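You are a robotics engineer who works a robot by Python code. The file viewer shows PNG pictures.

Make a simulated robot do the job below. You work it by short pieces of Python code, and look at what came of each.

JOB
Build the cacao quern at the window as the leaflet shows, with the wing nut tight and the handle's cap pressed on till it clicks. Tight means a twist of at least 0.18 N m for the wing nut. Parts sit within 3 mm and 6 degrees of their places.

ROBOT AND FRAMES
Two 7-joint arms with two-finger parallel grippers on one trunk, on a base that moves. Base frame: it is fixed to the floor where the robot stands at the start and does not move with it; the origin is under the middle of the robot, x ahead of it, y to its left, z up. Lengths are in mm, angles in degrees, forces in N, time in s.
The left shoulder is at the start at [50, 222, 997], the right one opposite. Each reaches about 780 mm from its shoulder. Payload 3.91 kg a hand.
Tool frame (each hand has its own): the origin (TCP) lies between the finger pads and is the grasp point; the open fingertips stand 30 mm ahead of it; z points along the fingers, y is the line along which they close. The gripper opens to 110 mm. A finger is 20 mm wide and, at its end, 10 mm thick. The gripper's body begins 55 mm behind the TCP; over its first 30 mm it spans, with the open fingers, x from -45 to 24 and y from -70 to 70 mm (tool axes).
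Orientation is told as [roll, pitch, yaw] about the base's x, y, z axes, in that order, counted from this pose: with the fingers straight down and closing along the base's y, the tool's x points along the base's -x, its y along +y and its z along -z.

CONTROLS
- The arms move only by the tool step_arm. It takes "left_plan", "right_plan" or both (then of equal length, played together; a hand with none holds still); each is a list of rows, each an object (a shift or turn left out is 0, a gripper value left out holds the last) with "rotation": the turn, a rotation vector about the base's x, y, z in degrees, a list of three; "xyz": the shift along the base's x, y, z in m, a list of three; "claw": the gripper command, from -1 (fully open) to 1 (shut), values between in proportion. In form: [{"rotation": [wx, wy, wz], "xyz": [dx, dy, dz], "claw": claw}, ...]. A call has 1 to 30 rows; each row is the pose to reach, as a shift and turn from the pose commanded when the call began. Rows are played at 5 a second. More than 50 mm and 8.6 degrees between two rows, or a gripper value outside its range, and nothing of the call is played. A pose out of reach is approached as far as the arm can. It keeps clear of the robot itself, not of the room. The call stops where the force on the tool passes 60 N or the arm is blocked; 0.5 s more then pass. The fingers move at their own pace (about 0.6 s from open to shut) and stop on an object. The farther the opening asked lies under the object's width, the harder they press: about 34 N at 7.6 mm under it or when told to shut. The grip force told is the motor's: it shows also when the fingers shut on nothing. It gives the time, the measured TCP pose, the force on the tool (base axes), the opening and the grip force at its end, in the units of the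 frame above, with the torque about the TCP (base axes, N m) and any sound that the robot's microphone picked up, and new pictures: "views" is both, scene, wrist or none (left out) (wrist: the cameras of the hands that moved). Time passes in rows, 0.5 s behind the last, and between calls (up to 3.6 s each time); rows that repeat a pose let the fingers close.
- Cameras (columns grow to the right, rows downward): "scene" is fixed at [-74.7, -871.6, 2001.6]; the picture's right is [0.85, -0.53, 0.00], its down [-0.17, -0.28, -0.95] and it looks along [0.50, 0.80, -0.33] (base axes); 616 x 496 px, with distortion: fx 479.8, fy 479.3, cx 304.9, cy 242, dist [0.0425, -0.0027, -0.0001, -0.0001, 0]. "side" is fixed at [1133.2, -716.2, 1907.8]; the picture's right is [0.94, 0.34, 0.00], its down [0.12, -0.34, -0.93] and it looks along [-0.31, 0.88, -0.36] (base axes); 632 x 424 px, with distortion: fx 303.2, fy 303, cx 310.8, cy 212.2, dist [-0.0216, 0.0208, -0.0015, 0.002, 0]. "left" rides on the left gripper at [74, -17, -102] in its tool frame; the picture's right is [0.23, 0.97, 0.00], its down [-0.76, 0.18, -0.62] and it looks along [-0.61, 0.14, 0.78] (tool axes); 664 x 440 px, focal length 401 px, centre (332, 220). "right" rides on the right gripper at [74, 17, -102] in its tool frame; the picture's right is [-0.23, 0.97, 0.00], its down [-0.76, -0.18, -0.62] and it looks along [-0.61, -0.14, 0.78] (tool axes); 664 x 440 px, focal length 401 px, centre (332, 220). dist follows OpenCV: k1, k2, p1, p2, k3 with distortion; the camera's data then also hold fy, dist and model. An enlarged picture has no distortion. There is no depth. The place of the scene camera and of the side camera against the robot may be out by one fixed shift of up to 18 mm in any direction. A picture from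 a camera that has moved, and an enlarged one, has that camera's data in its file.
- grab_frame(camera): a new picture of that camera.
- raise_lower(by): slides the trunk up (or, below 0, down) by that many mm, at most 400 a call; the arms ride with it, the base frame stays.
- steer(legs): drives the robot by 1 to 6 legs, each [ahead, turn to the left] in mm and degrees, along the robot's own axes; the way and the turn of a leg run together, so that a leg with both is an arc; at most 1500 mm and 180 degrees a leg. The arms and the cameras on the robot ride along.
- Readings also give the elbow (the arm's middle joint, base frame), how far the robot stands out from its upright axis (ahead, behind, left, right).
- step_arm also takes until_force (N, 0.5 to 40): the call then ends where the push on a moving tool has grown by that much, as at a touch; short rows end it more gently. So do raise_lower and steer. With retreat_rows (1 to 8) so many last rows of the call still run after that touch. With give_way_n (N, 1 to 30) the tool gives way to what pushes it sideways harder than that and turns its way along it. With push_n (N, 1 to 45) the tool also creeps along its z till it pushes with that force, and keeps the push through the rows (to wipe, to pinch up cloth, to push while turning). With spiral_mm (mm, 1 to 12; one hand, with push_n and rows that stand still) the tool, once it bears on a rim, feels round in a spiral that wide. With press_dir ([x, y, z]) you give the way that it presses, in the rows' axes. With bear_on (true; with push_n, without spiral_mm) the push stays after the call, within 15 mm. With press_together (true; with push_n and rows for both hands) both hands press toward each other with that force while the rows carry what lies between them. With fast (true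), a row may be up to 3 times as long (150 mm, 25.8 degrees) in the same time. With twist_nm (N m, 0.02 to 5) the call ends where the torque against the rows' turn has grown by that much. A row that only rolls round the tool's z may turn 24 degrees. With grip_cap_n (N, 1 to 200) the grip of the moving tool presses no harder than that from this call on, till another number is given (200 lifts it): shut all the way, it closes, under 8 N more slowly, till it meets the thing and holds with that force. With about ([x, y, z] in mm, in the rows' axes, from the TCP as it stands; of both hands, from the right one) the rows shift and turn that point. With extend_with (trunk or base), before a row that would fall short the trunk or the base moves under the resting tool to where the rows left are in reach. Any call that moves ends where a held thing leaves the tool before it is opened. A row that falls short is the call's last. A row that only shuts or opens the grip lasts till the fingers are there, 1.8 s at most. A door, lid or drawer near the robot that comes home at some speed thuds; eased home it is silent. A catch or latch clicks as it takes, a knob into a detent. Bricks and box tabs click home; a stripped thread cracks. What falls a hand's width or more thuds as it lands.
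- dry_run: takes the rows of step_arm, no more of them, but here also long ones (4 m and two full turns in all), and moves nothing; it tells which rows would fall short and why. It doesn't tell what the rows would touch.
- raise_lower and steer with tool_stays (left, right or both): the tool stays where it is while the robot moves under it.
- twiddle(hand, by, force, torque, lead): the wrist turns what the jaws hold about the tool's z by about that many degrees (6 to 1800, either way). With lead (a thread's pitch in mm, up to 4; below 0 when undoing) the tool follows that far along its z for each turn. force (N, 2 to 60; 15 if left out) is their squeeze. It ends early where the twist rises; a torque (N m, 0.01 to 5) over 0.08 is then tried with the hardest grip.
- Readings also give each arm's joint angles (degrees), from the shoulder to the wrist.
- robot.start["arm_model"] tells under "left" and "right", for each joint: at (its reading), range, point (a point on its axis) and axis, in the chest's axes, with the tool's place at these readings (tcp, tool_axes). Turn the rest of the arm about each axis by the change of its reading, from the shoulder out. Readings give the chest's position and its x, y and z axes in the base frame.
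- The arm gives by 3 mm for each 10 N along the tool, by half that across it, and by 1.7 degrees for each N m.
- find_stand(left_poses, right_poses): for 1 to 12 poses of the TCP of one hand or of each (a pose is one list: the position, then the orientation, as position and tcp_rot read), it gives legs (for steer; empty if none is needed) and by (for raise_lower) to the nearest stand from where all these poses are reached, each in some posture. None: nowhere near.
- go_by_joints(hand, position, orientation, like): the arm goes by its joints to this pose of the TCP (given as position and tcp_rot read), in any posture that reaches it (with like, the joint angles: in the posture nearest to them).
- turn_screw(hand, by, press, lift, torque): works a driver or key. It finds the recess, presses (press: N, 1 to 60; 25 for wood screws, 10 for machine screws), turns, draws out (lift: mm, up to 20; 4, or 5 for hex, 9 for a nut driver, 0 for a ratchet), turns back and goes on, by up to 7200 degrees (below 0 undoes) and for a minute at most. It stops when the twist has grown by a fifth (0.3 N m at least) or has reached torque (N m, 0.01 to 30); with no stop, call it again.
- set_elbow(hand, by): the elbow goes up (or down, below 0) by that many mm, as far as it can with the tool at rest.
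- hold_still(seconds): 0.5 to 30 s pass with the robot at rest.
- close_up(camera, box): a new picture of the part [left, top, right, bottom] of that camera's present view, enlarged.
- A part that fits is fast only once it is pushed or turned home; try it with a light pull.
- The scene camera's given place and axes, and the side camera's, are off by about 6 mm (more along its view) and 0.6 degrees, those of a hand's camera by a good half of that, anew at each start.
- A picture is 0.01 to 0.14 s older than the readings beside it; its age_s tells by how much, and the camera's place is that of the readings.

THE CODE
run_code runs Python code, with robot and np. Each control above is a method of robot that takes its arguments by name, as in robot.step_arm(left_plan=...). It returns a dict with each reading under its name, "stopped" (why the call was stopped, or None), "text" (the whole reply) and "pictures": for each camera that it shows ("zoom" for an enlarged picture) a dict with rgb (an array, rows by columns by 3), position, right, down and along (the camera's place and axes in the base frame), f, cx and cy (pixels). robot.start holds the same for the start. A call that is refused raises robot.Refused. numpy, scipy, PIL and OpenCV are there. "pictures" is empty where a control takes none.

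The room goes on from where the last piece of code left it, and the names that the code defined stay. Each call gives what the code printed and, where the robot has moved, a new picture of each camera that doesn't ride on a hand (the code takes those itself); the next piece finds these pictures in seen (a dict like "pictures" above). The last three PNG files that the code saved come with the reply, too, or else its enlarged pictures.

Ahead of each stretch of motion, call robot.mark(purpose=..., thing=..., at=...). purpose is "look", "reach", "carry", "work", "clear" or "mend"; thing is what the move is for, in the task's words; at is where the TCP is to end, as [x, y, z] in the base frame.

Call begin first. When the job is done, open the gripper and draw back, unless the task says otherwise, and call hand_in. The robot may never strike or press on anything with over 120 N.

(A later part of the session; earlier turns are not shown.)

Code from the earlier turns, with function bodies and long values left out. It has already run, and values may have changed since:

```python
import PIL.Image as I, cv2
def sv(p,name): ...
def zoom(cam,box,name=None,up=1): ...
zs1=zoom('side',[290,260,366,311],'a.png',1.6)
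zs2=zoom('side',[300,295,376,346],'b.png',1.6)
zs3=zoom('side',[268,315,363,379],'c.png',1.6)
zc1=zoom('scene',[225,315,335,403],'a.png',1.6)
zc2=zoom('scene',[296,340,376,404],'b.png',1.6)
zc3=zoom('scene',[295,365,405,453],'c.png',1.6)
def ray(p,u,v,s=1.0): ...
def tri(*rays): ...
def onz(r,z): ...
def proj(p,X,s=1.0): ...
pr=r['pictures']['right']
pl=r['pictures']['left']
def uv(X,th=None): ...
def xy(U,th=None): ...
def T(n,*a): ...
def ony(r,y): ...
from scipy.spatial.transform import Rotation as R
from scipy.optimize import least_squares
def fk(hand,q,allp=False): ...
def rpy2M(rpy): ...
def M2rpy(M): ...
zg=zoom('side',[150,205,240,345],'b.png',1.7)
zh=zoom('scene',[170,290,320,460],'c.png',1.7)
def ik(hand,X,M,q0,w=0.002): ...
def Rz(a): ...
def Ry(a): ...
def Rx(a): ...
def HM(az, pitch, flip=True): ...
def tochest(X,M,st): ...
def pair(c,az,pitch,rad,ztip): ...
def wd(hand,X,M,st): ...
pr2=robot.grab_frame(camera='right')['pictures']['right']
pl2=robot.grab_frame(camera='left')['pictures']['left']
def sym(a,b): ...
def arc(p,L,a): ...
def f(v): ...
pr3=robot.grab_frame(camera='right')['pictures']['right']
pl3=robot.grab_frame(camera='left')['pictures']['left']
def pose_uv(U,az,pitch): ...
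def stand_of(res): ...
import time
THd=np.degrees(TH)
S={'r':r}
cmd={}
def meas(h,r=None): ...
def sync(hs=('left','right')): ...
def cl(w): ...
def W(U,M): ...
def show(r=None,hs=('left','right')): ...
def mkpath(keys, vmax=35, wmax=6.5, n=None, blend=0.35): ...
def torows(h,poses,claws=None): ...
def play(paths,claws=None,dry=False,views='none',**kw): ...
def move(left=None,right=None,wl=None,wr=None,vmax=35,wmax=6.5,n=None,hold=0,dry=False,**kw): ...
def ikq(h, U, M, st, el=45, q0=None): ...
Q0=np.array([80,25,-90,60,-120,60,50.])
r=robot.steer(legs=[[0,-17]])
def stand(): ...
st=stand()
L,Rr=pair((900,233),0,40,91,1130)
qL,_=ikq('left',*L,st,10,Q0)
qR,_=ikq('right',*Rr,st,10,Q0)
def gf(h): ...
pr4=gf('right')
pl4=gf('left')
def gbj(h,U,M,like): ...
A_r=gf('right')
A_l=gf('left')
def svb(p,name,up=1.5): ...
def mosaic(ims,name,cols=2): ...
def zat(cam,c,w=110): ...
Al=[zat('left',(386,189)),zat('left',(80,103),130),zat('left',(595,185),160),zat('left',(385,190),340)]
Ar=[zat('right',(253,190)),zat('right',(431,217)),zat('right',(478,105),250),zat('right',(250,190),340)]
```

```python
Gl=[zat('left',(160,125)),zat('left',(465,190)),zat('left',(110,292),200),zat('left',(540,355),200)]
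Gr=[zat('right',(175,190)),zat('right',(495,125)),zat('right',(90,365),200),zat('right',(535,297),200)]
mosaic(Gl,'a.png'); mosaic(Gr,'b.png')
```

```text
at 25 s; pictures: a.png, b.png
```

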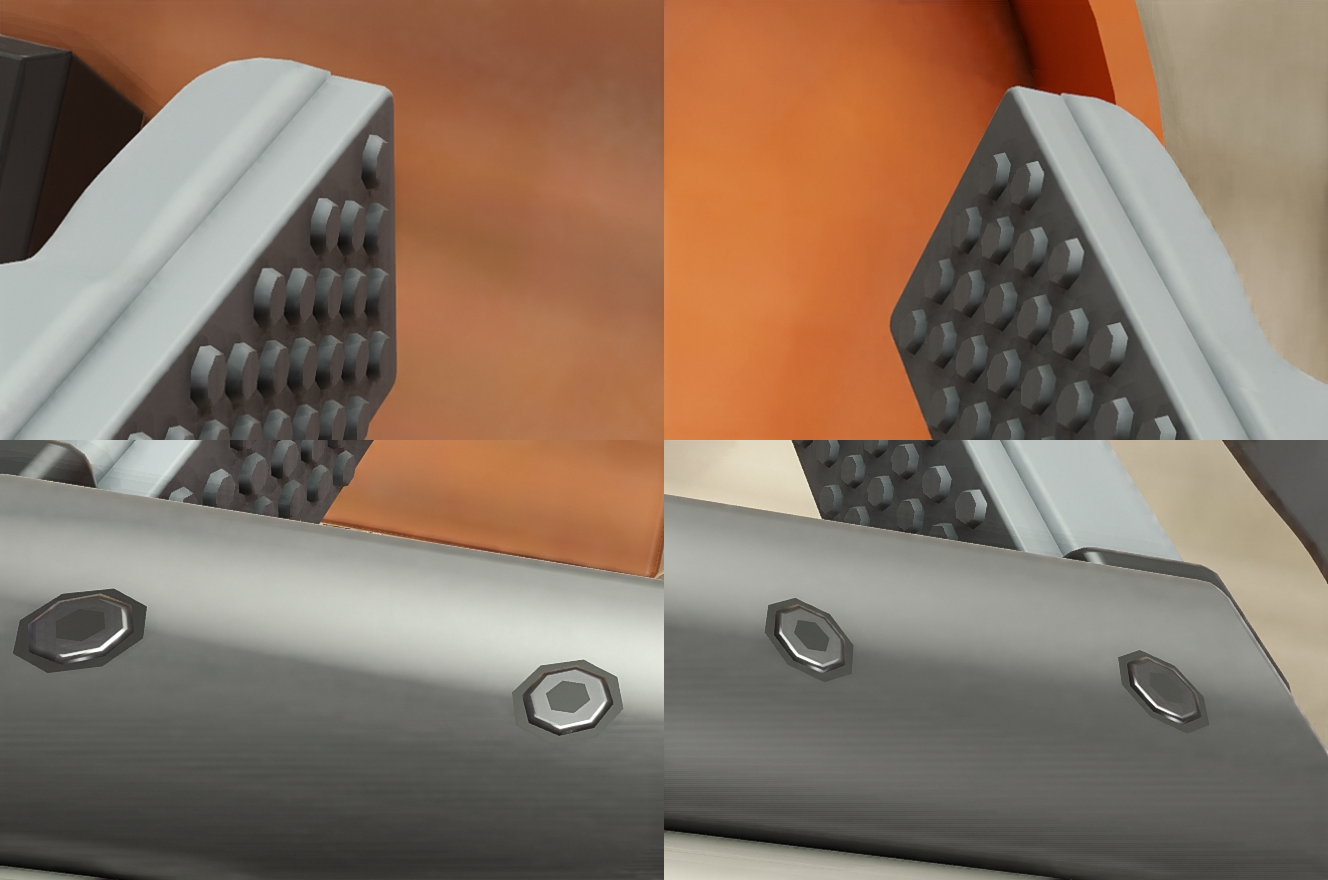

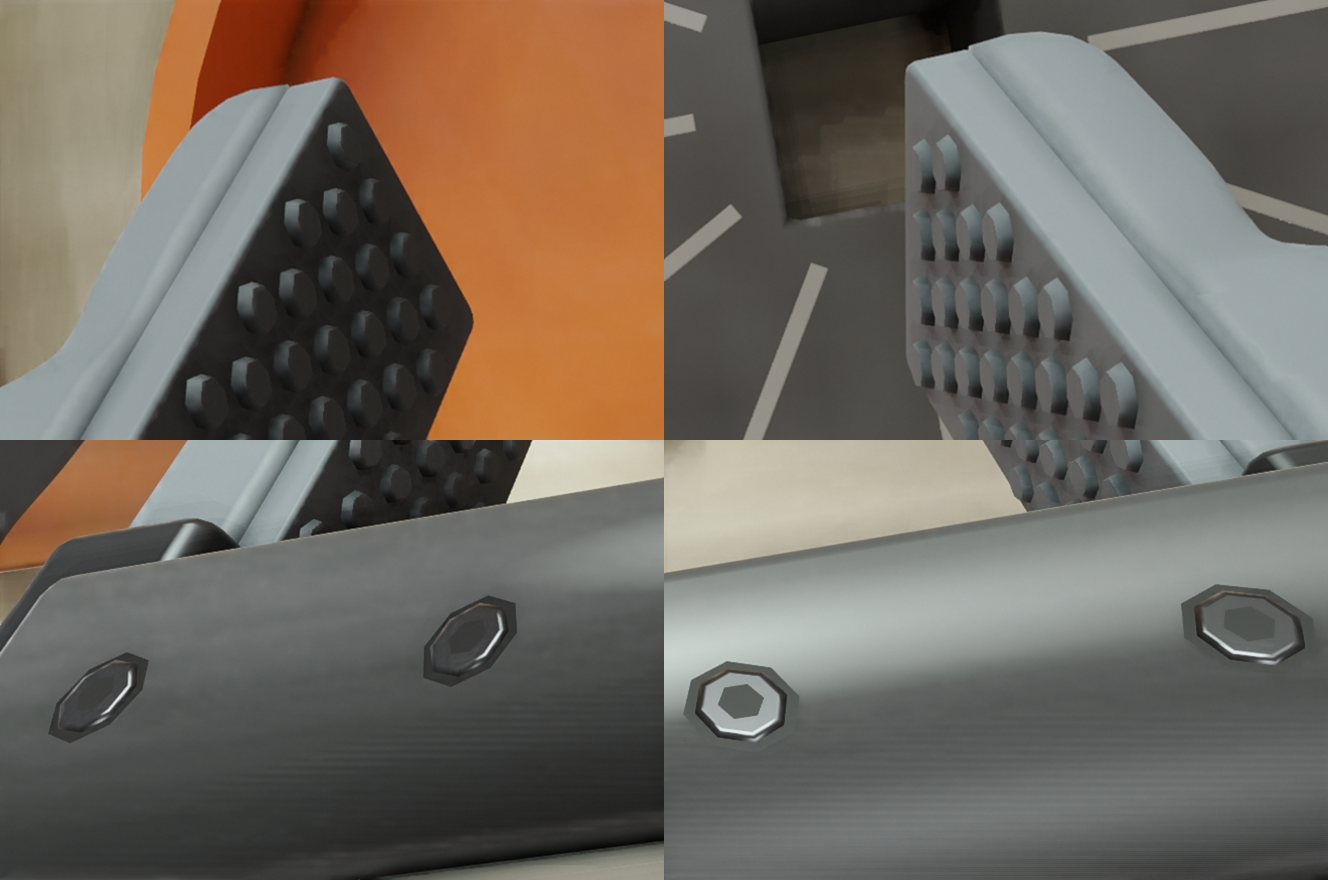

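```python
def camof(p):
    X=np.array(p['position'])
    if np.linalg.norm(X-[-74.7,-871.6,2001.6])<1: return 'scene'
    if np.linalg.norm(X-[1133.2,-716.2,1907.8])<1: return 'side'
    return p['cam']
for p in Al+Gl+[A_l,pl,pl2,pl3,pl4]: p['cam']='left'
for p in Ar+Gr+[A_r,pr,pr2,pr3,pr4]: p['cam']='right'
_zoom=zoom
def zoom(cam,box,name=None,up=1):
    z=_zoom(cam,box,name,up); z['cam']=cam; return z
def gf(h):
    p=robot.grab_frame(camera=h)['pictures'][h]; p['cam']=h; return p
CAL={c:np.zeros(6) for c in ('left','right','scene','side')}
def axes(p): return np.array([p['right'],p['down'],p['along']],float).T
def corr(p,cal=None,extra=None):
    c=(cal or CAL)[camof(p)]; A=axes(p); o=np.array(p['position'],float)+A@c[:3]; A=A@R.from_rotvec(np.radians(c[3:])).as_matrix()
    if extra is not None: o=o+extra[:3]; A=R.from_rotvec(np.radians(extra[3:])).as_matrix()@A
    return o,A
def pj(p,o,A,X,s=1.0):
    q=(np.asarray(X,float)-o)@A
    return (np.stack([p['cx']+p['f']*q[...,0]/q[...,2],p['cy']+p['f']*q[...,1]/q[...,2]],-1)+0.5)*s-0.5
def cray(p,u,v,s=1.0):
    o,A=corr(p); u=(u+0.5)/s-0.5; v=(v+0.5)/s-0.5
    d=A@[(u-p['cx'])/p['f'],(v-p['cy'])/p['f'],1]; return o,d/np.linalg.norm(d)
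def cproj(p,X,s=1.0): return pj(p,*corr(p),X,s)
# nominal camera in the tool frame
TC={}
for h,p in (('left',A_l),('right',A_r)):
    X,M=meas(h); TC[h]=(M.T@(p['position']-X),M.T@axes(p))
print(TC)
OBS=[]
def ob(name,*lst):
    for a in lst: OBS.append((name,a[0],a[1],a[2],a[3] if len(a)>3 else 1.0,a[4] if len(a)>4 else 1.3))
ob('th1',(Al[0],252,95),(Ar[0],216,137),(zc2,448,307,1.6),(zs2,549,269,1.6),(pr4,429,208,1.5))
ob('th2',(Al[0],212,298),(Ar[0],245,342),(zc2,378,347,1.6),(zs2,463,260,1.6),(pr4,428,182,1.5))
ob('th3',(Al[0],410,341),(Ar[0],443,307),(zc2,449,391,1.6),(zs2,456,319,1.6),(pr4,399,181,1.5))
ob('th4',(Al[0],447,140),(Ar[0],412,99),(zc2,521,350,1.6),(zs2,543,329,1.6),(pr4,400,207,1.5))
G={'0o':((161,210),(130,252),(645,113),(790,237)),'0i':((299,243),(244,230),(712,150),(783,303)),
'30o':((216,86),(140,153),(711,91),(865,262)),'30i':((322,192),(248,186),(742,142),(816,314)),
'60o':((320,13),(200,67),(789,93),(920,313)),'60i':((365,160),(274,150),(777,143),(839,335)),
'90o':((442,9),(296,19),(861,118),(937,376)),'90i':((417,158),(316,131),(807,153),(845,364)),
'120o':((549,73),(404,22),(911,161),(912,437)),'120i':((464,184),(361,133),(828,172),(834,390)),
'150o':((616,187),(494,77),(921,209),(848,476)),'180o':((626,321),(542,171),(888,252),(763,483)),
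'-30o':((170,351),(173,343),(611,153),(713,242)),'-30i':((304,302),(262,269),(699,168),(749,305))}
for k,(a,b,c,d) in G.items(): ob('g'+k,(Al[2],*a),(Ar[2],*b),(zc3,*c,1.6),(zs3,*d,1.6))
ob('cap',(Ar[1],341,220),(zc2,706,629,1.6),(zs2,297,579,1.6),(pr4,256,139,1.5),(pr3,47,41,1,1))
ob('tip',(Al[1],132,105),(zc1,596,45,1.6),(zs1,699,127,1.6),(pr4,659,264,1.5),(pr3,305,199,1,1))
ob('bk_nl',(Al[1],250,344),(zc1,553,166,1.6,2))
ob('bk_fr',(Al[1],520,190),(zc1,643,166,1.6,2),(zs1,728,283,1.6,2))
ob('bd_fr',(A_l,385,54,1.5),(A_r,124,165,1.5),(zc1,897,223,1.6,2),(zs1,930,489,1.6,2),(pr4,536,289,1.5))
ob('bd_nr',(A_l,313,399,1.5),(zs1,418,436,1.6,2),(pr4,558,120,1.5),(pr3,265,91,1,1.3))
ob('bd_nl',(zc1,302,210,1.6,2),(zs1,484,164,1.6,2),(pr3,387,134,1,1.3))
ob('bd_fl',(zc1,620,69,1.6,2),(pr4,706,298,1.5),(pr3,341,225,1,1.3))
ob('nut',(pl2,291,216,1,1),(pr2,585,129,1,1),(zc3,89,326,1.6),(zs3,247,77,1.6))
ob('spacer',(pl2,166,231,1,1),(pr2,435,203,1,1),(zc3,638,567,1.6),(zs3,231,523,1.6),(pr4,54,9,1.5))
ob('rs',(pl2,198,231,1,1),(pr2,479,185,1,1),(zc3,451,460,1.6),(zs3,218,336,1.6))
ob('rc',(pl2,226,233,1,1),(zc3,363,393,1.6),(zs3,253,248,1.6))
ob('rb',(pl2,251,236,1,1),(zc3,286,335,1.6),(zs3,284,172,1.6),(pr4,232,7,1.5))
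ob('hop',(zc1,155,260,1.6),(zs1,216,118,1.6),(pr3,398,62,1,1))
ob('pin',(zc1,260,291,1.6),(zs1,177,177,1.6),(pr3,342,43,1,1),(pr4,684,6,1.5))
ob('slv',(zs1,143,349,1.6),(pr3,288,15,1,1),(pl2,414,238,1,1))
OWN=[('left',Gl[0],'p',1,-1,393,87),('left',Gl[0],'p',-1,-1,397,385),('left',Gl[1],'p',1,1,349,85),('left',Gl[1],'p',-1,1,225,323),
('left',Gl[2],'o',0,-1,80,185),('left',Gl[2],'i',0,-1,568,257),('left',Gl[3],'i',0,1,148,196),('left',Gl[3],'o',0,1,502,248),
('right',Gr[0],'p',1,-1,342,77),('right',Gr[0],'p',-1,-1,475,320),('right',Gr[1],'p',1,1,241,63),('right',Gr[1],'p',-1,1,242,362),
('right',Gr[2],'o',0,-1,95,253),('right',Gr[2],'i',0,-1,467,196),('right',Gr[3],'i',0,1,77,261),('right',Gr[3],'o',0,1,585,183)]
LEVEL=[['th1','th2','th3','th4'],['g'+k for k in G],['bd_fr','bd_nr','bd_nl','bd_fl'],['rs','rc','rb']]
KNOWN=[(zh,319,506,1.7,(293.5,217.6,1166.4)),(zg,584,332,1.7,(293.5,217.6,1166.4)),(zh,787,814,1.7,(401.7,-89.5,1137.8)),(zg,436,627,1.7,(401.7,-89.5,1137.8))]
PT={}
def pkey(p): return (camof(p),)+tuple(np.round(p['position'],1))
def BA(verbose=True):
    names=sorted({o[0] for o in OBS}); cams=['left','right','scene','side']
    keys=sorted({pkey(o[1]) for o in OBS if camof(o[1]) in ('left','right')})
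    X0=[tri(*[cray(o[1],o[2],o[3],o[4]) for o in OBS if o[0]==n])[0] for n in names]
    x0=np.r_[np.concatenate([CAL[c] for c in cams]),[10,55.5,30,17,45,-62,24],np.zeros(6*len(keys)),np.concatenate(X0)]
    def un(x):
        return {c:x[6*i:6*i+6] for i,c in enumerate(cams)},x[24:31],{k:x[31+6*i:37+6*i] for i,k in enumerate(keys)},dict(zip(names,x[31+6*len(keys):].reshape(-1,3)))
    def f(x):
        cal,g,ex,pt=un(x); res=[]; cache={}
        for n,p,u,v,s,sg in OBS:
            k=pkey(p)
            if k not in cache: cache[k]=corr(p,cal,ex.get(k))
            res+=list((pj(p,*cache[k],pt[n],s)-[u,v])/sg)
        for h,p,t,sx,sy,u,v in OWN:
            o,A=TC[h]; c=cal[h]; o=o+A@c[:3]; A=A@R.from_rotvec(np.radians(c[3:])).as_matrix()
            X={'p':(sx*g[0],sy*g[1],g[2]),'i':(g[6],sy*g[3],g[5]),'o':(g[6],sy*g[4],g[5])}[t]
            res+=list((pj(p,o,A,X)-[u,v])/(3 if t=='p' else 1.5))
        for p,u,v,s,X in KNOWN: res+=list((pj(p,*corr(p,cal),X,s)-[u,v])/4)
        for grp in LEVEL:
            z=np.array([pt[n][2] for n in grp]); res+=list((z-z.mean())/0.15)
        for a,b in globals().get('PLUMB',[]): res+=list((pt[a]-pt[b])[:2]/0.15)
        for c in cams: res+=list(cal[c]/([2,2,2,.3,.3,.3] if c in('left','right') else [14,14,14,.6,.6,.6]))
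        res+=[(g[0]-10)/.5,(g[1]-55.5)/.5,(g[2]-30)/.5,(g[6]-24)/2]
        for k in keys: res+=list(ex[k]/[.5,.5,.5,.1,.1,.1])
        return np.array(res)
    s=least_squares(f,x0,loss='soft_l1',x_scale='jac',max_nfev=30)
    cal,g,ex,pt=un(s.x); CAL.update(cal); PT.update(pt); globals()['EX']=ex
    if verbose:
        for c in cams: print(c,np.round(cal[c],2).tolist())
        print('g',g,'rms',np.sqrt(np.mean(s.fun**2)))
        for k in keys: print(k,np.round(ex[k],2).tolist())
        rr=s.fun[:2*len(OBS)].reshape(-1,2)
        for o,e in zip(OBS,rr):
            if np.linalg.norm(e)>2.5: print('  big',o[0],camof(o[1]),e)
        print('own',s.fun[2*len(OBS):2*len(OBS)+2*len(OWN)+8])
BA()
for n in PT: print(n,uv(PT[n]))
```

```text
{'left': (array([  74. ,  -16.3, -101.5]), array([[ 0.2, -0.8, -0.6],
       [ 1. ,  0.2,  0.1],
       [ 0. , -0.6,  0.8]])), 'right': (array([  74.2,   18.5, -101. ]), array([[-0.2, -0.8, -0.6],
       [ 1. , -0.2, -0.1],
       [-0. , -0.6,  0.8]]))}
left [2.16, 0.02, -2.14, -0.03, 0.35, -0.18]
right [0.2, 0.48, 1.53, -0.24, 0.16, 0.48]
scene [4.84, 5.93, 6.93, -0.14, 0.2, 0.44]
side [-0.7, -1.11, 5.67, 0.02, -0.07, -0.13]
g [  9.7  55.6  30.2  25.8  46.9 -62.5  22.7] rms 2.360681611181544
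('left', np.float64(217.9), np.float64(260.7), np.float64(1496.4)) [0.16, 0.16, 0.14, 0.09, -0.5, 0.04]
('left', np.float64(797.6), np.float64(491.3), np.float64(1277.4)) [-0.71, 0.16, 4.14, -0.19, 0.01, 0.39]
('right', np.float64(327.5), np.float64(-12.7), np.float64(1468.8)) [0.1, 0.29, 0.18, 0.88, -0.19, 0.16]
('right', np.float64(515.7), np.float64(496.9), np.float64(1510.6)) [0.08, 0.15, 0.15, 0.08, -0.07, 0.06]
('right', np.float64(566.5), np.float64(416.6), np.float64(1510.0)) [0.01, 0.32, 0.78, 0.27, -0.23, 0.06]
('right', np.float64(835.7), np.float64(278.2), np.float64(1277.7)) [-0.7, 2.53, 7.22, 0.5, 0.09, 0.55]
  big th1 scene [ 4.7 -0.5]
  big th2 left [-2.   2.5]
  big th2 scene [ 3.6 -1.8]
  big th3 scene [ 4.1 -2.6]
  big th4 scene [ 3.  -1.4]
  big g30o scene [-1.9  1.8]
  big g30i scene [-2.8  0.8]
  big g60o scene [-2.8  1.9]
  big g60i scene [-4.5  0.5]
  big g90o scene [-3.7  1.4]
  big g90i scene [-4.1  1.4]
  big g120o scene [-5.9  0.1]
  big g120i scene [-4.8  0.4]
  big g150o scene [-5.9 -0.1]
  big g180o scene [-4.1 -0.7]
  big g180o side [ 1.7 -2.8]
  big cap right [-0.1  4.7]
  big cap side [3.9 2.1]
  big cap right [0.7 2.4]
  big cap right [0.3 3.7]
  big tip scene [15.   0.8]
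  big tip side [-0.9  7.2]
  big tip right [-3.4  2.5]
  big tip right [-4.7  1.5]
  big bk_nl left [-13.1  -0.8]
  big bk_nl scene [ 7.9 -0.4]
  big bk_fr scene [7.9 0.2]
  big bk_fr side [-1.5  4.1]
  big bd_fr left [ 2.7 -0.4]
  big bd_fr scene [ 2.9 -2.2]
  big bd_fr side [-9.6 -1.9]
  big bd_nr left [-0.3  9.4]
  big bd_nr side [ 0.6 -2.9]
  big bd_nr right [-3.9  0.7]
  big bd_nl scene [ 7.  -2.5]
  big bd_nl side [-3.  -0.6]
  big bd_fl right [ 1.1 -2.3]
  big spacer right [2.9 2.4]
  big spacer right [-3.3 -0.8]
  big rb right [-1.8 -4. ]
  big hop right [ 7.9 -0.1]
  big pin scene [ 7.6 -1.2]
  big pin right [ 2.3 -4. ]
  big slv left [0.1 3.3]
own [ 1.  -1.4  0.6 -2.8  0.3  0.1  0.1 -0.4  0.1 -0.4  0.  -0.1 -0.2  0.9 -1.4  1.1 -0.7  0.6  0.2  0.5 -0.   0.6  0.3  1.3  0.5 -1.1 -1.3 -0.5 -0.7 -0.2  0.9
  0.1  1.   4.1  1.3  3.5  0.   6.  -0.2  3.9]
bd_fl [1012.4  567.2  968.7]
bd_fr [1014.5  375.4  968.6]
bd_nl [825.9 570.2 968.6]
bd_nr [826.1 378.1 968.6]
bk_fr [938.2 457.6 991.6]
bk_nl [910.4 488.7 990.2]
cap [869.3  93.7 940.6]
g-30i [941.5  66.5 951.3]
g-30o [924.5  96.8 951.3]
g0i [954.3  69.9 951.3]
g0o [954.7 104.6 951.3]
g120i [975.9  31.1 951.2]
g120o [1005.6   13.6  951.1]
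g150o [983.3  -8.2 951.1]
g180o [953.1 -16.3 951.1]
g30i [967.   66.3 951.2]
g30o [984.6  96.2 951.3]
g60i [976.2  56.9 951.2]
g60o [1006.5   73.8  951.2]
g90i [979.3  43.9 951.2]
g90o [1014.1   43.6  951.2]
hop [716.3 542.2 996.8]
nut [711.2 174.3 937.2]
pin [ 715.8  456.8 1020.6]
rb [744.7 101.6 956.7]
rc [741.1  58.1 956.7]
rs [737.6  11.  956.7]
slv [715.3 388.4 985.7]
spacer [759.9 -57.5 938.8]
th1 [937.5 260.  936.5]
th2 [906.3 260.6 936.5]
th3 [906.1 229.5 936.5]
th4 [937.1 229.2 936.4]
tip [ 924.   470.3 1053.8]
at 25 s; pictures: none, as the robot has not moved
```

```python
g_=robot.grab_frame(camera='left'); print(g_.keys()); print(g_['text'][:300]); print(g_['pictures']['left']['position'],A_l['position'],Al[0]['position'])
def nomcam(h):
    sgn=-1 if h=='left' else 1
    o=np.array([74,17*sgn,-102.]); A=TC[h][1]; return o,A
np.set_printoptions(precision=4); print(TC['left'][1].T,TC['right'][1].T); np.set_printoptions(precision=1)
Sm=np.diag([1,-1,1]); Am=TC['left'][1]; Bm=Sm@TC['right'][1]@np.diag([-1,1,1]); U_,_,V_=np.linalg.svd(Am+Bm); Am=U_@V_
TC={'left':(np.array([74,-17,-102.]),Am),'right':(np.array([74,17,-102.]),Sm@Am@np.diag([-1,1,1]))}
import inspect
_ls=least_squares
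def BA2(loss='linear',**k):
    global least_squares
    least_squares=lambda f,x0,**kw:_ls(f,x0,loss=loss,x_scale=1.0,max_nfev=40)
    try: BA(**k)
    finally: least_squares=_ls
for c in CAL: CAL[c]=np.zeros(6)
t0=time.time(); BA2(); print(time.time()-t0)
for n in PT: print(n,uv(PT[n]))
```

```text
dict_keys(['stopped', 'text', 'taken', 'pictures'])
taken
[ 797.6  491.3 1277.4] [ 797.6  491.3 1277.4] [ 797.6  491.3 1277.4]
[[ 0.2296  0.9733  0.0015]
 [-0.7605  0.1804 -0.6237]
 [-0.6073  0.142   0.7816]] [[-0.2268  0.974  -0.0006]
 [-0.7619 -0.1778 -0.6227]
 [-0.6067 -0.1407  0.7824]]
left [3.12, 0.61, -1.8, 0.19, 0.28, -0.09]
right [1.22, -0.09, 1.79, -0.18, 0.3, 0.42]
scene [1.73, 7.05, 2.63, -0.51, 0.57, 0.71]
side [2.15, 13.94, 0.05, 0.0, 0.12, 0.48]
g [  9.7  55.6  29.8  25.4  46.2 -63.5  23.2] rms 0.5201213061492324
('left', np.float64(217.9), np.float64(260.7), np.float64(1496.4)) [0.1, -0.11, 0.05, -0.03, -0.05, -0.06]
('left', np.float64(797.6), np.float64(491.3), np.float64(1277.4)) [-0.11, -0.17, 0.06, -0.07, -0.03, 0.03]
('right', np.float64(327.5), np.float64(-12.7), np.float64(1468.8)) [-0.05, 0.02, -0.09, -0.03, 0.03, 0.05]
('right', np.float64(515.7), np.float64(496.9), np.float64(1510.6)) [0.0, 0.07, 0.12, -0.0, -0.02, 0.0]
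('right', np.float64(566.5), np.float64(416.6), np.float64(1510.0)) [0.05, -0.01, 0.19, 0.01, -0.06, -0.06]
('right', np.float64(835.7), np.float64(278.2), np.float64(1277.7)) [-0.09, 0.35, -0.2, 0.04, -0.01, -0.04]
own [ 0.3  0.4  0.1 -0.9 -0.2 -0.1 -0.1 -0.   0.   0.3 -0.1  0.   0.1 -0.1  0.1 -0.1 -0.5 -0.2  0.4  0.   0.2 -0.3  0.4  0.6  0.6 -0.1 -0.5  0.1 -0.6 -0.1  0.4
 -0.  -0.2 -0.5  0.4  0.4 -1.  -0.3 -0.2 -0.5]
12.281075477600098
bd_fl [1030.1  576.3  942.1]
bd_fr [1026.5  378.6  942. ]
bd_nl [833.3 579.7 942.1]
bd_nr [830.6 382.1 942.1]
bk_fr [944.9 464.3 969.3]
bk_nl [916.  495.6 967.7]
cap [870.5  85.7 925.2]
g-30i [943.5  57.3 935.9]
g-30o [926.3  88.4 935.9]
g0i [956.6  60.7 935.9]
g0o [957.4  96.1 935.9]
g120i [978.6  20.5 935.8]
g120o [1008.9    2.3  935.8]
g150o [985.9 -19.8 935.9]
g180o [954.8 -27.6 935.9]
g30i [969.7  56.7 935.9]
g30o [988.   87.2 935.9]
g60i [979.2  47.  935.9]
g60o [1010.2   64.1  935.8]
g90i [982.2  33.7 935.9]
g90o [1017.8   33.1  935.9]
hop [721.5 538.9 980.6]
nut [713.9 170.2 920.7]
pin [ 719.6  459.7 1001.2]
rb [747.1  96.4 939.9]
rc [743.4  53.2 939.9]
rs [739.8   6.  939.9]
slv [718.4 390.  965.6]
spacer [760.7 -64.5 923.5]
th1 [941.5 255.9 917.8]
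th2 [909.6 256.7 917.8]
th3 [909.  224.7 917.8]
th4 [941.  224.1 917.8]
tip [ 930.6  479.9 1031.7]
at 25 s; pictures: none, as the robot has not moved
```

```python
from scipy.ndimage import map_coordinates, gaussian_filter
def CT(n,*a):
    X,e=tri(*[cray(*x) for x in a]); print(n,uv(X),np.round(e,2)); return uv(X)
def Z(p,u,v,z,s=1.0): return uv(onz(cray(p,u,v,s),z))
CT('notch L',(Al[3],274,389),(Ar[3],313,411),(zc2,209,375,1.6),(zs2,272,184,1.6))
CT('notch R',(Al[3],346,402),(Ar[3],386,398),(zc2,278,424,1.6),(zs2,256,247,1.6))
def edges(p,U3,rng=5):
    # U3: N x 3 curve in the counter frame; returns the nearest strong edge points along the normals
    img=gaussian_filter(np.asarray(p['rgb']).astype(float),(0.8,0.8,0)); q=cproj(p,np.array([xy(u) for u in U3]))
    t=np.gradient(q,axis=0); n=np.c_[t[:,1],-t[:,0]]; n/=np.linalg.norm(n,axis=1)[:,None]
    d=np.arange(-rng,rng+.01,.25); out=[]; H,Wd=img.shape[:2]
    for i,(a,b) in enumerate(zip(q,n)):
        pts=a+d[:,None]*b
        if pts.min()<2 or pts[:,0].max()>Wd-3 or pts[:,1].max()>H-3: continue
        prof=np.stack([map_coordinates(img[...,c],[pts[:,1],pts[:,0]],order=1) for c in range(3)],1)
        g=np.linalg.norm(np.gradient(prof,axis=0),axis=1); g=gaussian_filter(g,1.5); k=np.argmax(g)
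        if 0<k<len(d)-1 and g[k]>0.7: out.append((i,pts[k],b))
    return out
def circ(c,r,ang): return np.c_[c[0]+r*np.cos(np.radians(ang)),c[1]+r*np.sin(np.radians(ang)),np.full(len(ang),c[2])]
def fitcirc(views,c,r,rng=(6,3),fixz=False,fixr=False,draw=None):
    x=np.r_[c,r].astype(float); x00=x.copy()
    for rg in rng:
        data=[]
        for v in views:
            p,ang=(v if isinstance(v,tuple) else (v,np.arange(0,360,4.)))
            e=edges(p,circ(x[:3],x[3],ang),rg)
            if e: data.append((p,ang[[k[0] for k in e]],np.array([k[1] for k in e]),np.array([k[2] for k in e])))
        def f(x):
            return np.concatenate([((cproj(p,np.array([xy(u) for u in circ(x[:3],x[3],a)]))-q)*n).sum(1) for p,a,q,n in data]+[[(x[2]-x00[2])*(100 if fixz else .01),(x[3]-x00[3])*(100 if fixr else .01)]])
        s=_ls(f,x,loss='cauchy',f_scale=0.6); x=s.x
    if draw:
        ims=[]
        for p,a,q,n in data:
            im=np.asarray(p['rgb']).astype(np.uint8).copy()
            for u in cproj(p,np.array([xy(u) for u in circ(x[:3],x[3],np.arange(0,360,6.))])): cv2.circle(im,(int(round(u[0])),int(round(u[1]))),1,(0,255,0),-1)
            ims.append({'rgb':im})
        mosaic(ims,draw)
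    print('circle',np.round(x,2).tolist(),'inliers',int((np.abs(s.fun)<1).sum()),'/',len(s.fun)); return x
fitcirc([Al[3],Ar[3],zc2,zs2],(925.3,240.4,940),96,draw='a.png')
fitcirc([Al[3],Ar[3],zc2,zs2],(925.3,240.4,940),89)
fitcirc([Al[2],Ar[2],zc3,zs3],(956.1,34.3,935.9),66,draw='b.png')
fitcirc([zc3,zs3],(743.4,53.2,939.9),66)
fitcirc([(zc3,np.arange(170,270,2.)),(zs3,np.arange(230,340,2.))],(743.4,53.2,911),66,fixr=True)
fitcirc([(zc2,np.arange(200,280,2.)),(zs2,np.arange(230,330,2.))],(925.3,240.4,911),96,fixr=True)
```

```text
notch L [840.2 259.8 939.3] [1.6 0.8 0.1 1.2]
notch R [839.2 226.5 938.5] [2.  1.6 1.9 1.5]
circle [925.35, 240.05, 940.23, 95.03] inliers 238 / 299
circle [925.45, 240.46, 939.88, 88.02] inliers 260 / 326
circle [956.13, 34.06, 935.43, 64.58] inliers 236 / 257
circle [743.51, 52.95, 939.58, 64.64] inliers 167 / 179
circle [743.57, 53.63, 911.34, 66.0] inliers 102 / 104
circle [925.04, 240.48, 911.49, 96.0] inliers 90 / 92
at 25 s; pictures: a.png, b.png
```

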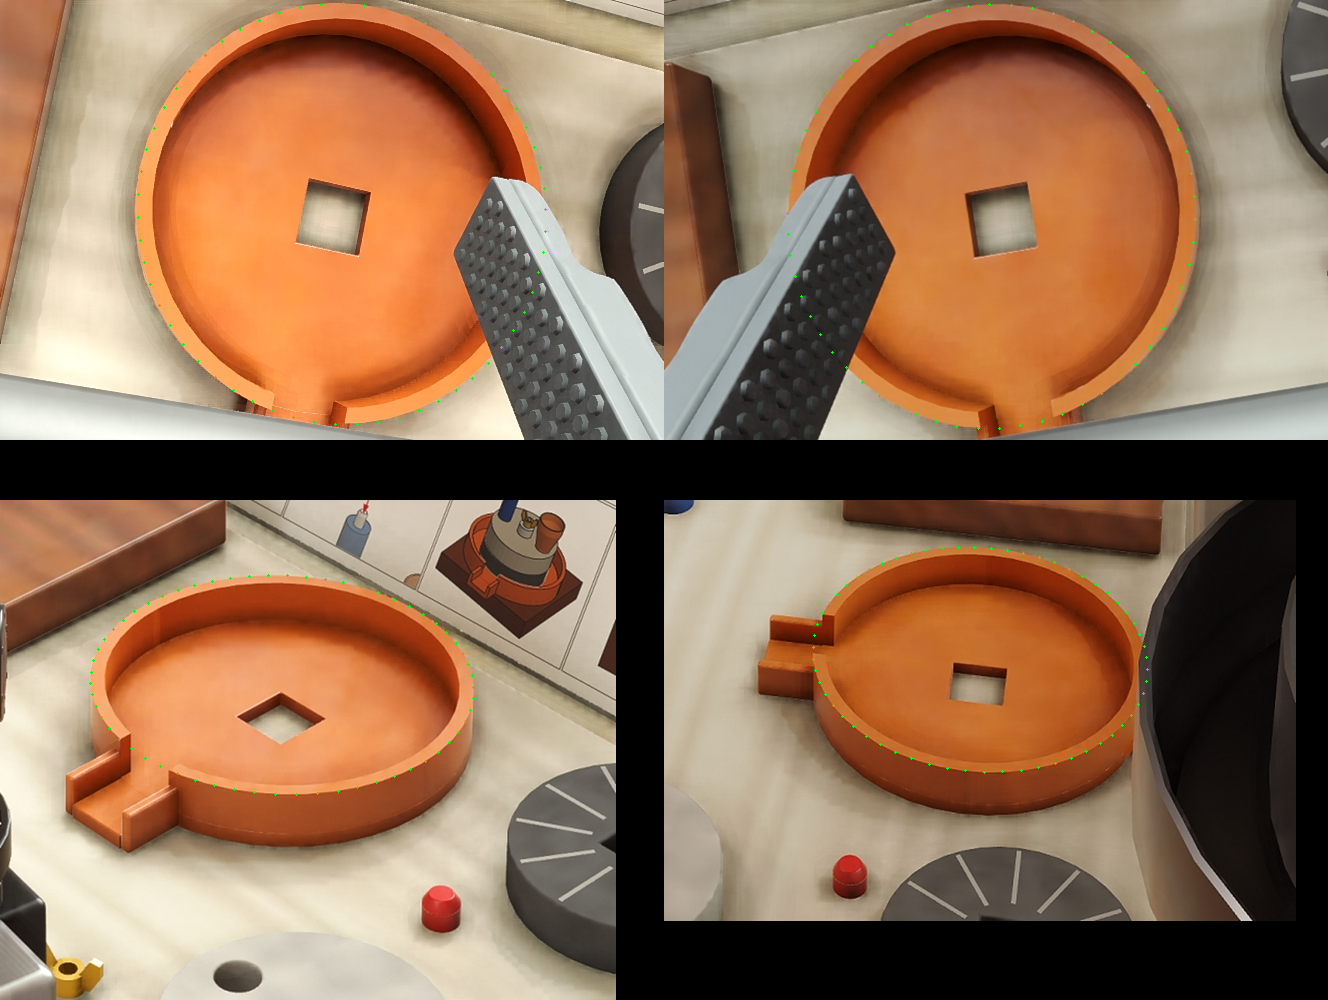

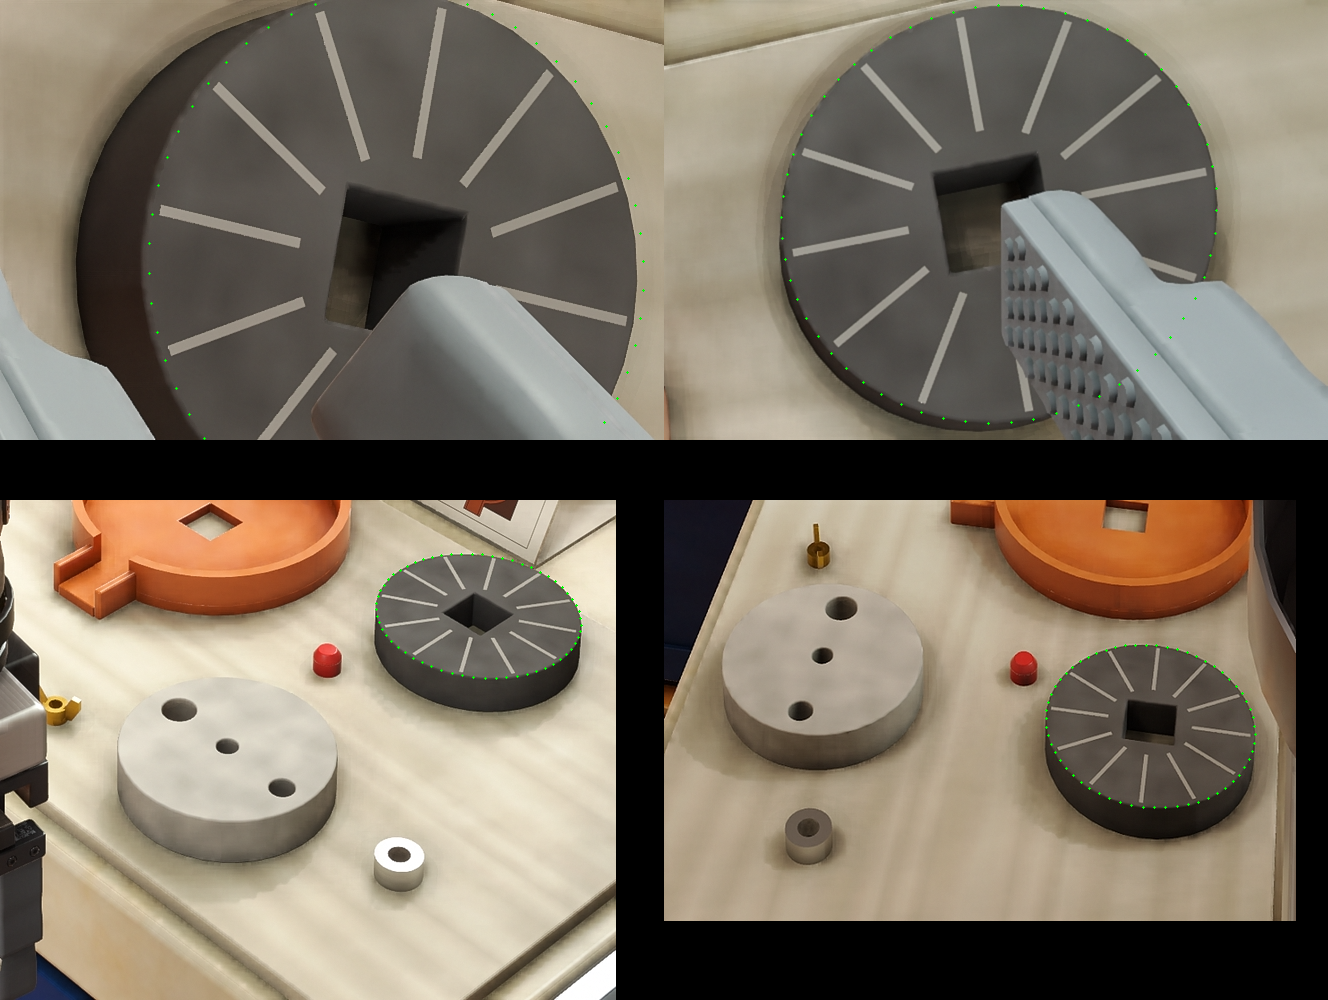

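```python
def pairW(c,az,pitch,rad,ztip,tfw=6):
    d=Rz(az)@[1,0,0]; L,Rr=pair((c[0]+tfw*d[0],c[1]+tfw*d[1]),az,pitch,rad,ztip); return W(*L),W(*Rr)
trayC=np.array([925.4,240.3]); trayAz=-1.2
L1,R1=pairW(trayC,trayAz,40,90.8,985); L2,R2=pairW(trayC,trayAz,40,90.8,927.5)
print(move([L1,L2],[R1,R2],32,32,dry=True)['text'])
robot.mark(purpose='reach',thing='tray',at=[float(v) for v in L2[0]])
move([L1,L2],[R1,R2],32,32,vmax=30); show()
B_l=gf('left'); B_r=gf('right'); mosaic([B_l,B_r],'a.png')
```

```text
every row is in reach
left uvz [912.9 329.9 951.3] cmd [914.  331.4 950.5] rot err [-0.1 -0.4 -0.1] F [-2.3 -0.4  1.8] T [-0.05, -0.08, -0.05] w 32.5 g 0.2
   q [78.5, -0.1, -102.8, 60.5, -131.2, 48.9, 63.9] elbow [ 587.4  518.  1174. ]
right uvz [907.6 151.8 951.7] cmd [910.2 149.8 950.5] rot err [ 0.3 -0.2  0.5] F [-3.4  2.9  0.7] T [0.1, 0.0, 0.12] w 32.2 g 1.9
   q [84.3, 43.9, -110.9, 99.1, -143.2, 62.3, 95.0] elbow [ 695.5  -92.3 1211.5]
base [314.8 227. ] 16.0 chest z 1243.8 t 26.9 stopped: None
  | left joints allow a turn about the tool's z of: [250.0, -130.0] / right joints allow a turn about the tool's z of: [110.0, -290.0] / stops so far: 1
at 27 s; pictures: scene, side, a.png
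```

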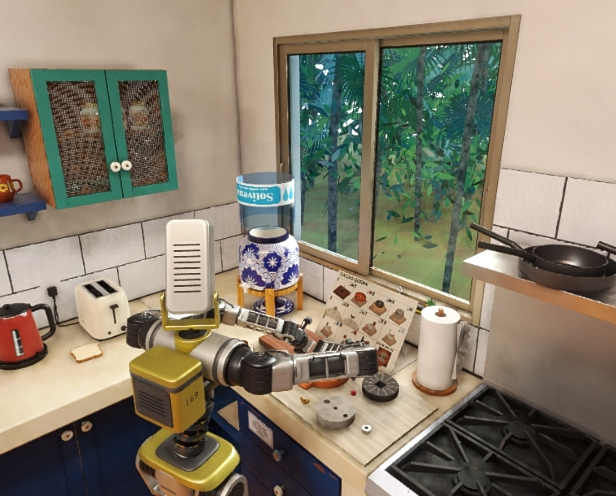

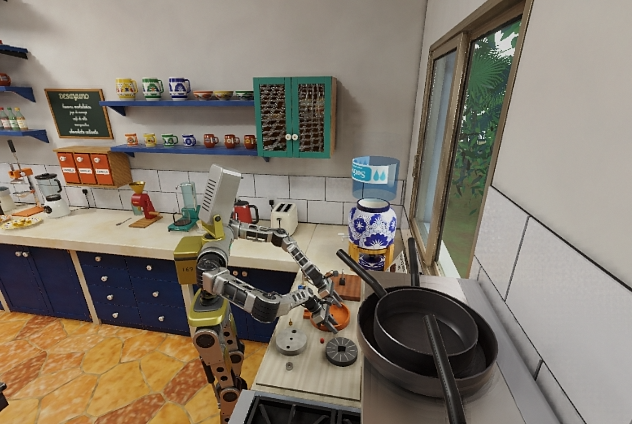

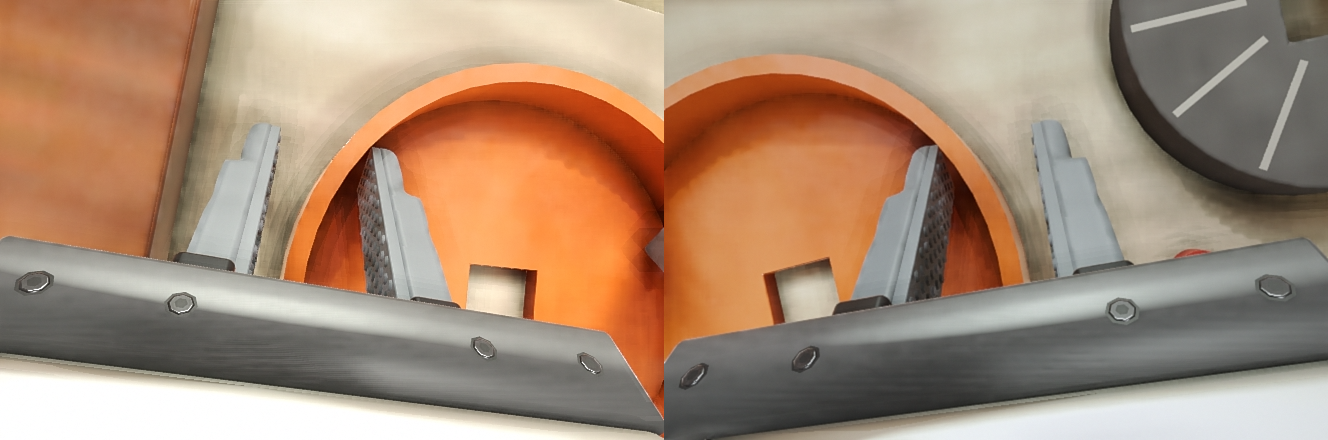

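```python
def overlay(p,curves,col=(0,255,0)):
    im=np.asarray(p['rgb']).astype(np.uint8).copy()
    for U in curves:
        for u in cproj(p,np.array([xy(x) for x in np.atleast_2d(U)])):
            if np.all(np.abs(u)<5000): cv2.circle(im,(int(round(u[0])),int(round(u[1]))),1,col,-1)
    return {'rgb':im}
def sq(c,a,yaw,n=6):
    P_=[]; k=[(1,1),(-1,1),(-1,-1),(1,-1),(1,1)]
    for i in range(4):
        for t in np.linspace(0,1,n,endpoint=False): P_.append(np.array(c)+Rz(yaw)@np.r_[(np.array(k[i])*(1-t)+np.array(k[i+1])*t)*a/2,0])
    return np.array(P_)
AN=np.arange(0,360,6.)
def posefrom(p):
    h=p['cam']; o,A=TC[h]; M=axes(p)@A.T; return np.array(p['position'])-M@o,M
for p in (B_l,B_r):
    X,M=posefrom(p); print(uv(X),uv(X+30*M[:,2]),np.degrees(R.from_matrix(M@cmd[p['cam']][1].T).as_rotvec()))
cv=[circ((925.4,240.3,940),95,AN),circ((925.4,240.3,940),88,AN),sq((925.4,240.3,917.8),32,-1.2)]
mosaic([overlay(B_l,cv),overlay(B_r,cv)],'a.png')
zz1=zoom('side',[295,280,375,345],'b.png',1.5)
```

```text
[911.7 330.8 949.8] [931.2 330.3 926.9] [ 0.  -0.4 -0.1]
[908.6 150.9 949.7] [928.  150.7 926.8] [ 0.2 -0.2  0.5]
at 27 s; pictures: a.png, b.png
```

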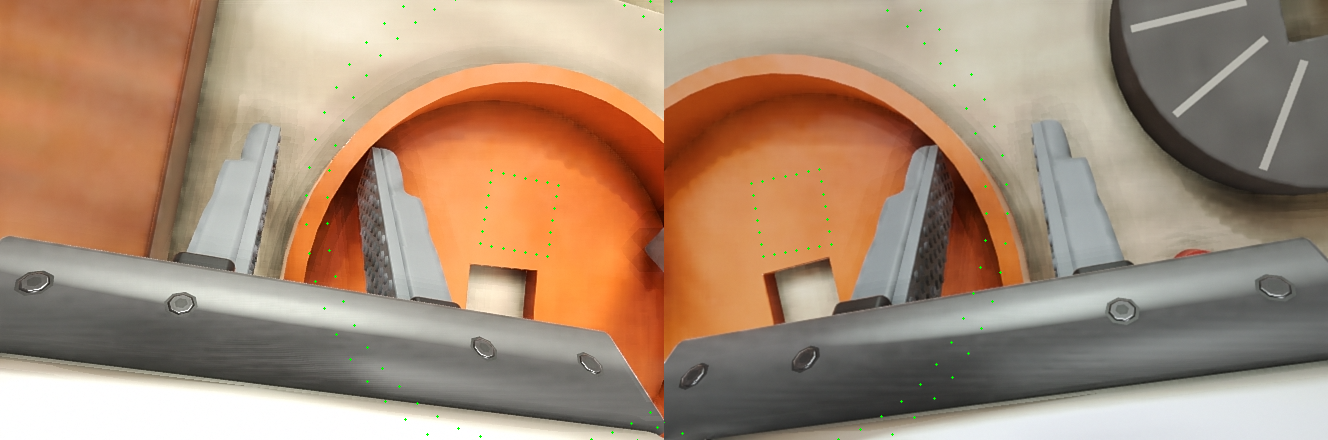

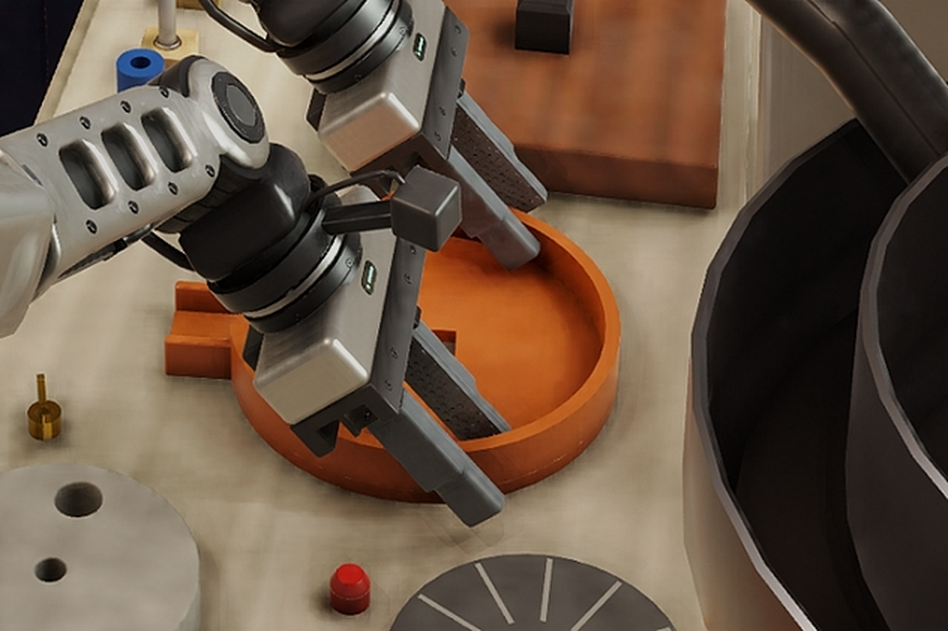

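```python
Bl=zat('left',(500,200),330); Br=zat('right',(160,200),330); zz2=zoom('scene',[285,335,385,415])
CT('h far left',(B_l,470,265),(B_r,100,274)); CT('h far right',(B_l,537,270),(B_r,165,258))
print(Z(B_l,470,265,917.8),Z(B_l,537,270,917.8))
x=fitcirc([(Bl,np.arange(-40,80,2.)),(Br,np.arange(-80,40,2.))],(885,240,940),95,rng=(15,6,3))
cv=[circ(x[:3],95,AN),circ(x[:3],88,AN),np.array([uv(PT[k]) for k in PT])]
mosaic([overlay(Bl,cv),overlay(Br,cv),overlay(zz1,cv),overlay(zz2,cv)],'a.png')
pp=mkpath({'left':[W(*pair((900,233),0,40,91,1130)[0]),L1,L2]},30)
for X,M in pp['left']: print(uv(X+30*M[:,2]))
print(S['r']['text'])
```

```text
h far left [901.2 258.8 916.1] [1.2 1.2]
h far right [902.9 227.5 916.5] [0.6 0.6]
[900.  259.8 917.8] [902.3 228.5 917.8]
circle [878.8, 244.88, 938.46, 103.08] inliers 16 / 18
[ 902.7  324.6 1118.2]
[ 908.1  325.7 1094.5]
[ 914.1  326.9 1068.5]
[ 920.1  328.2 1042.5]
[ 926.1  329.4 1016.5]
[931.1 330.5 990.4]
[933.3 331.  963.9]
[933.3 331.  939.6]
[933.3 331.  927.5]
clock: 26.9
left_position: [839.2, 487.8, 951.3]
left_tcp_rot: [0.2, 40.4, -170.9]
left_ft_force: [-2.2, -0.8, 1.8]
left_wrist_torque: [-0.05, -0.08, -0.05]
left_width: 32.5
left_grasp_force: 0.2
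left_joint angles: [78.5, -0.1, -102.8, 60.5, -131.2, 48.9, 63.9]
left_elbow: [485.3, 614.7, 1174.0]
right_position: [865.8, 311.6, 951.7]
right_tcp_rot: [-0.3, 40.2, -170.6]
right_ft_force: [-3.9, 2.2, 0.7]
right_wrist_torque: [0.1, 0.0, 0.12]
right_width: 32.2
right_grasp_force: 1.9
right_joint angles: [84.3, 43.9, -110.9, 99.1, -143.2, 62.3, 95.0]
right_elbow: [700.8, 33.5, 1211.5]
left joints allow a turn about the tool's z of: [250.0, -130.0]
right joints allow a turn about the tool's z of: [110.0, -290.0]
trunk travel left (down, up): [-479.0, 3.0]
robot x, y, heading: [269.1, 279.6, 26.3]
stands out: [636.0, 293.0, 293.0, 485.0]
chest position: [267.6, 279.6, 1243.8]
chest axes: [[0.8951, 0.4458, 0.0008], [-0.4458, 0.8951, -0.0004], [-0.0009, 0.0, 1.0]]
stops so far: 1
at 27 s; pictures: a.png
```

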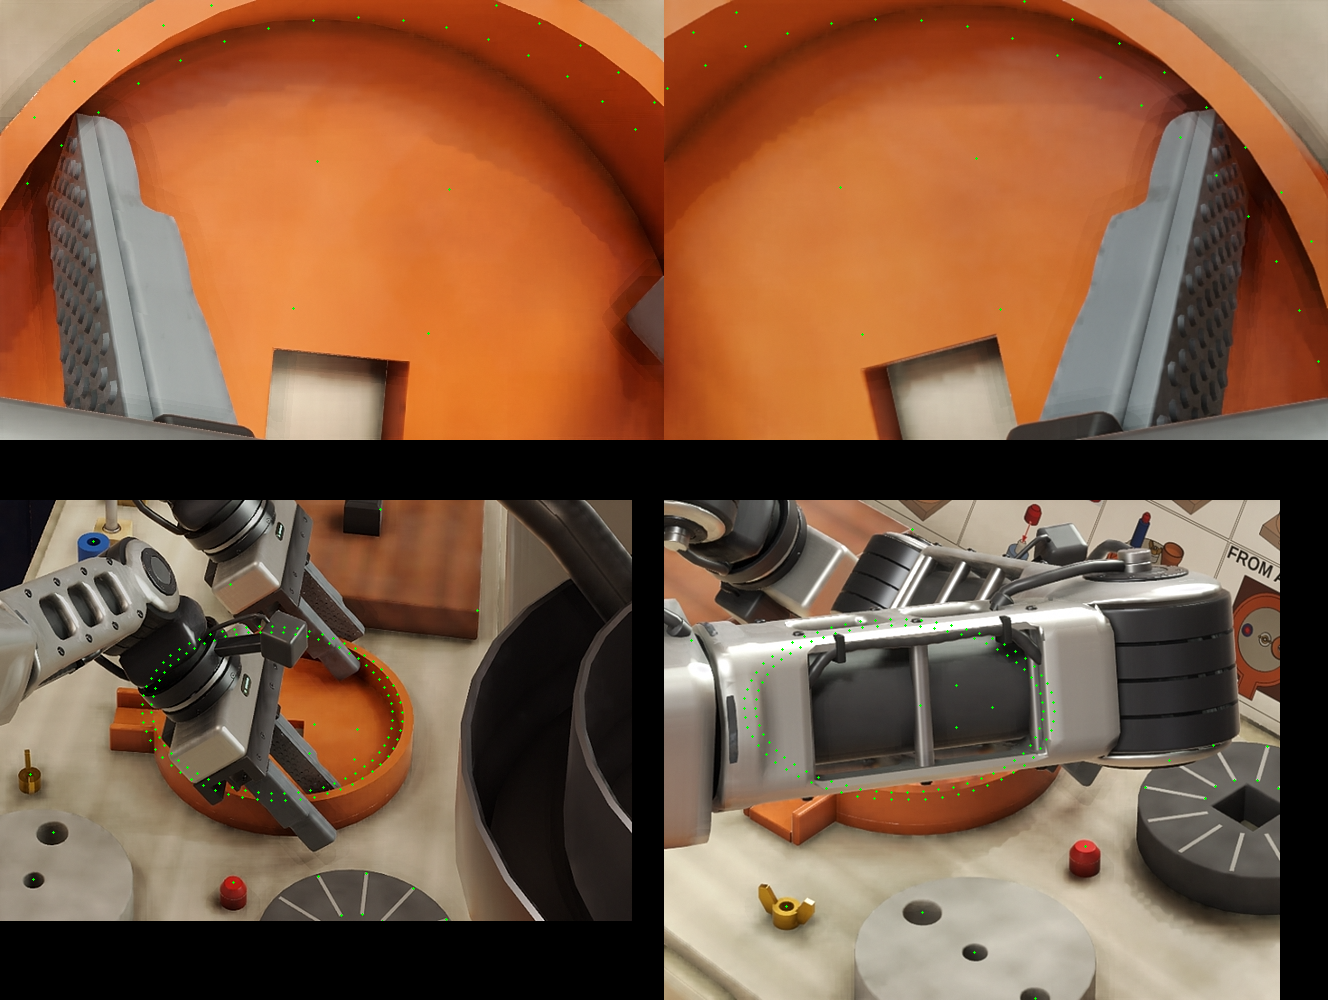

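```python
trayC=np.array([886.1,242.3]); trayAz=3.5
L2,R2=pairW(trayC,trayAz,40,90.8,928)
robot.mark(purpose='mend',thing='tray',at=[float(v) for v in L2[0]])
move(L2,R2,vmax=20); show()
def poly(p,pts,s=1.0,z=None): return np.array([Z(p,u,v,z,s) for u,v in pts])
def fitsq(views,c,a,yaw,rng=(8,4,3),fixz=False,fixa=False,draw=None):
    x=np.r_[c,a,yaw].astype(float); x00=x.copy(); tt=np.linspace(-.38,.38,14)
    def side(x,k): 
        Q=Rz(x[4]+90*k); return x[:3]+np.c_[np.full(len(tt),x[3]/2),tt*x[3],np.zeros(len(tt))]@Q.T
    for rg in rng:
        data=[]
        for v in views:
            p,ks=(v if isinstance(v,tuple) else (v,range(4)))
            for k in ks:
                e=edges(p,side(x,k),rg)
                if e: data.append((p,k,[q[0] for q in e],np.array([q[1] for q in e]),np.array([q[2] for q in e])))
        def f(x): return np.concatenate([((cproj(p,np.array([xy(u) for u in side(x,k)[i]]))-q)*n).sum(1) for p,k,i,q,n in data]+[[(x[2]-x00[2])*(100 if fixz else .01),(x[3]-x00[3])*(100 if fixa else .01)]])
        s=_ls(f,x,loss='cauchy',f_scale=0.8); x=s.x
    if draw: mosaic([overlay(v[0] if isinstance(v,tuple) else v,[sq(x[:3],x[3],x[4])]) for v in views],draw)
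    print('square',np.round(x,2).tolist(),'inliers',int((np.abs(s.fun)<1.2).sum()),'/',len(s.fun)); return x
def zw_(cam,U,w=110):
    p=gf(cam) if cam in('left','right') else {**robot.start['pictures'][cam],'cam':cam}
    return zat(cam,cproj(p,xy(U)),w)
Bl=zw_('left',(*trayC,918),200); Br=zw_('right',(*trayC,918),200); B_l=gf('left'); B_r=gf('right')
cv=[sq((*trayC,917.8),32,trayAz),circ((*trayC,940),95,AN)]
mosaic([overlay(p,cv) for p in (Bl,Br,B_l,B_r)],'a.png')
```

```text
left uvz [866.1 331.8 951.6] cmd [867.3 332.1 951. ] rot err [-0.1  0.2 -0.1] F [ 0.3  0.4 -0.4] T [-0.02, -0.01, 0.0] w 32.4 g 0.0
   q [79.0, 5.5, -103.3, 76.3, -138.3, 58.6, 77.6] elbow [ 577.4  546.9 1179.8]
right uvz [878.  150.8 951. ] cmd [878.4 150.9 951. ] rot err [-0.1  0.2  0. ] F [0.3 1.  0.6] T [0.03, 0.01, 0.0] w 31.6 g 0.1
   q [84.1, 47.5, -111.3, 107.0, -146.2, 63.3, 94.8] elbow [ 688.5 -110.8 1210.7]
base [314.8 226.9] 16.0 chest z 1243.0 t 28.7 stopped: None
  | left joints allow a turn about the tool's z of: [280.0, -120.0] / right joints allow a turn about the tool's z of: [110.0, -290.0] / stops so far: 1
at 29 s; pictures: scene, side, a.png
```

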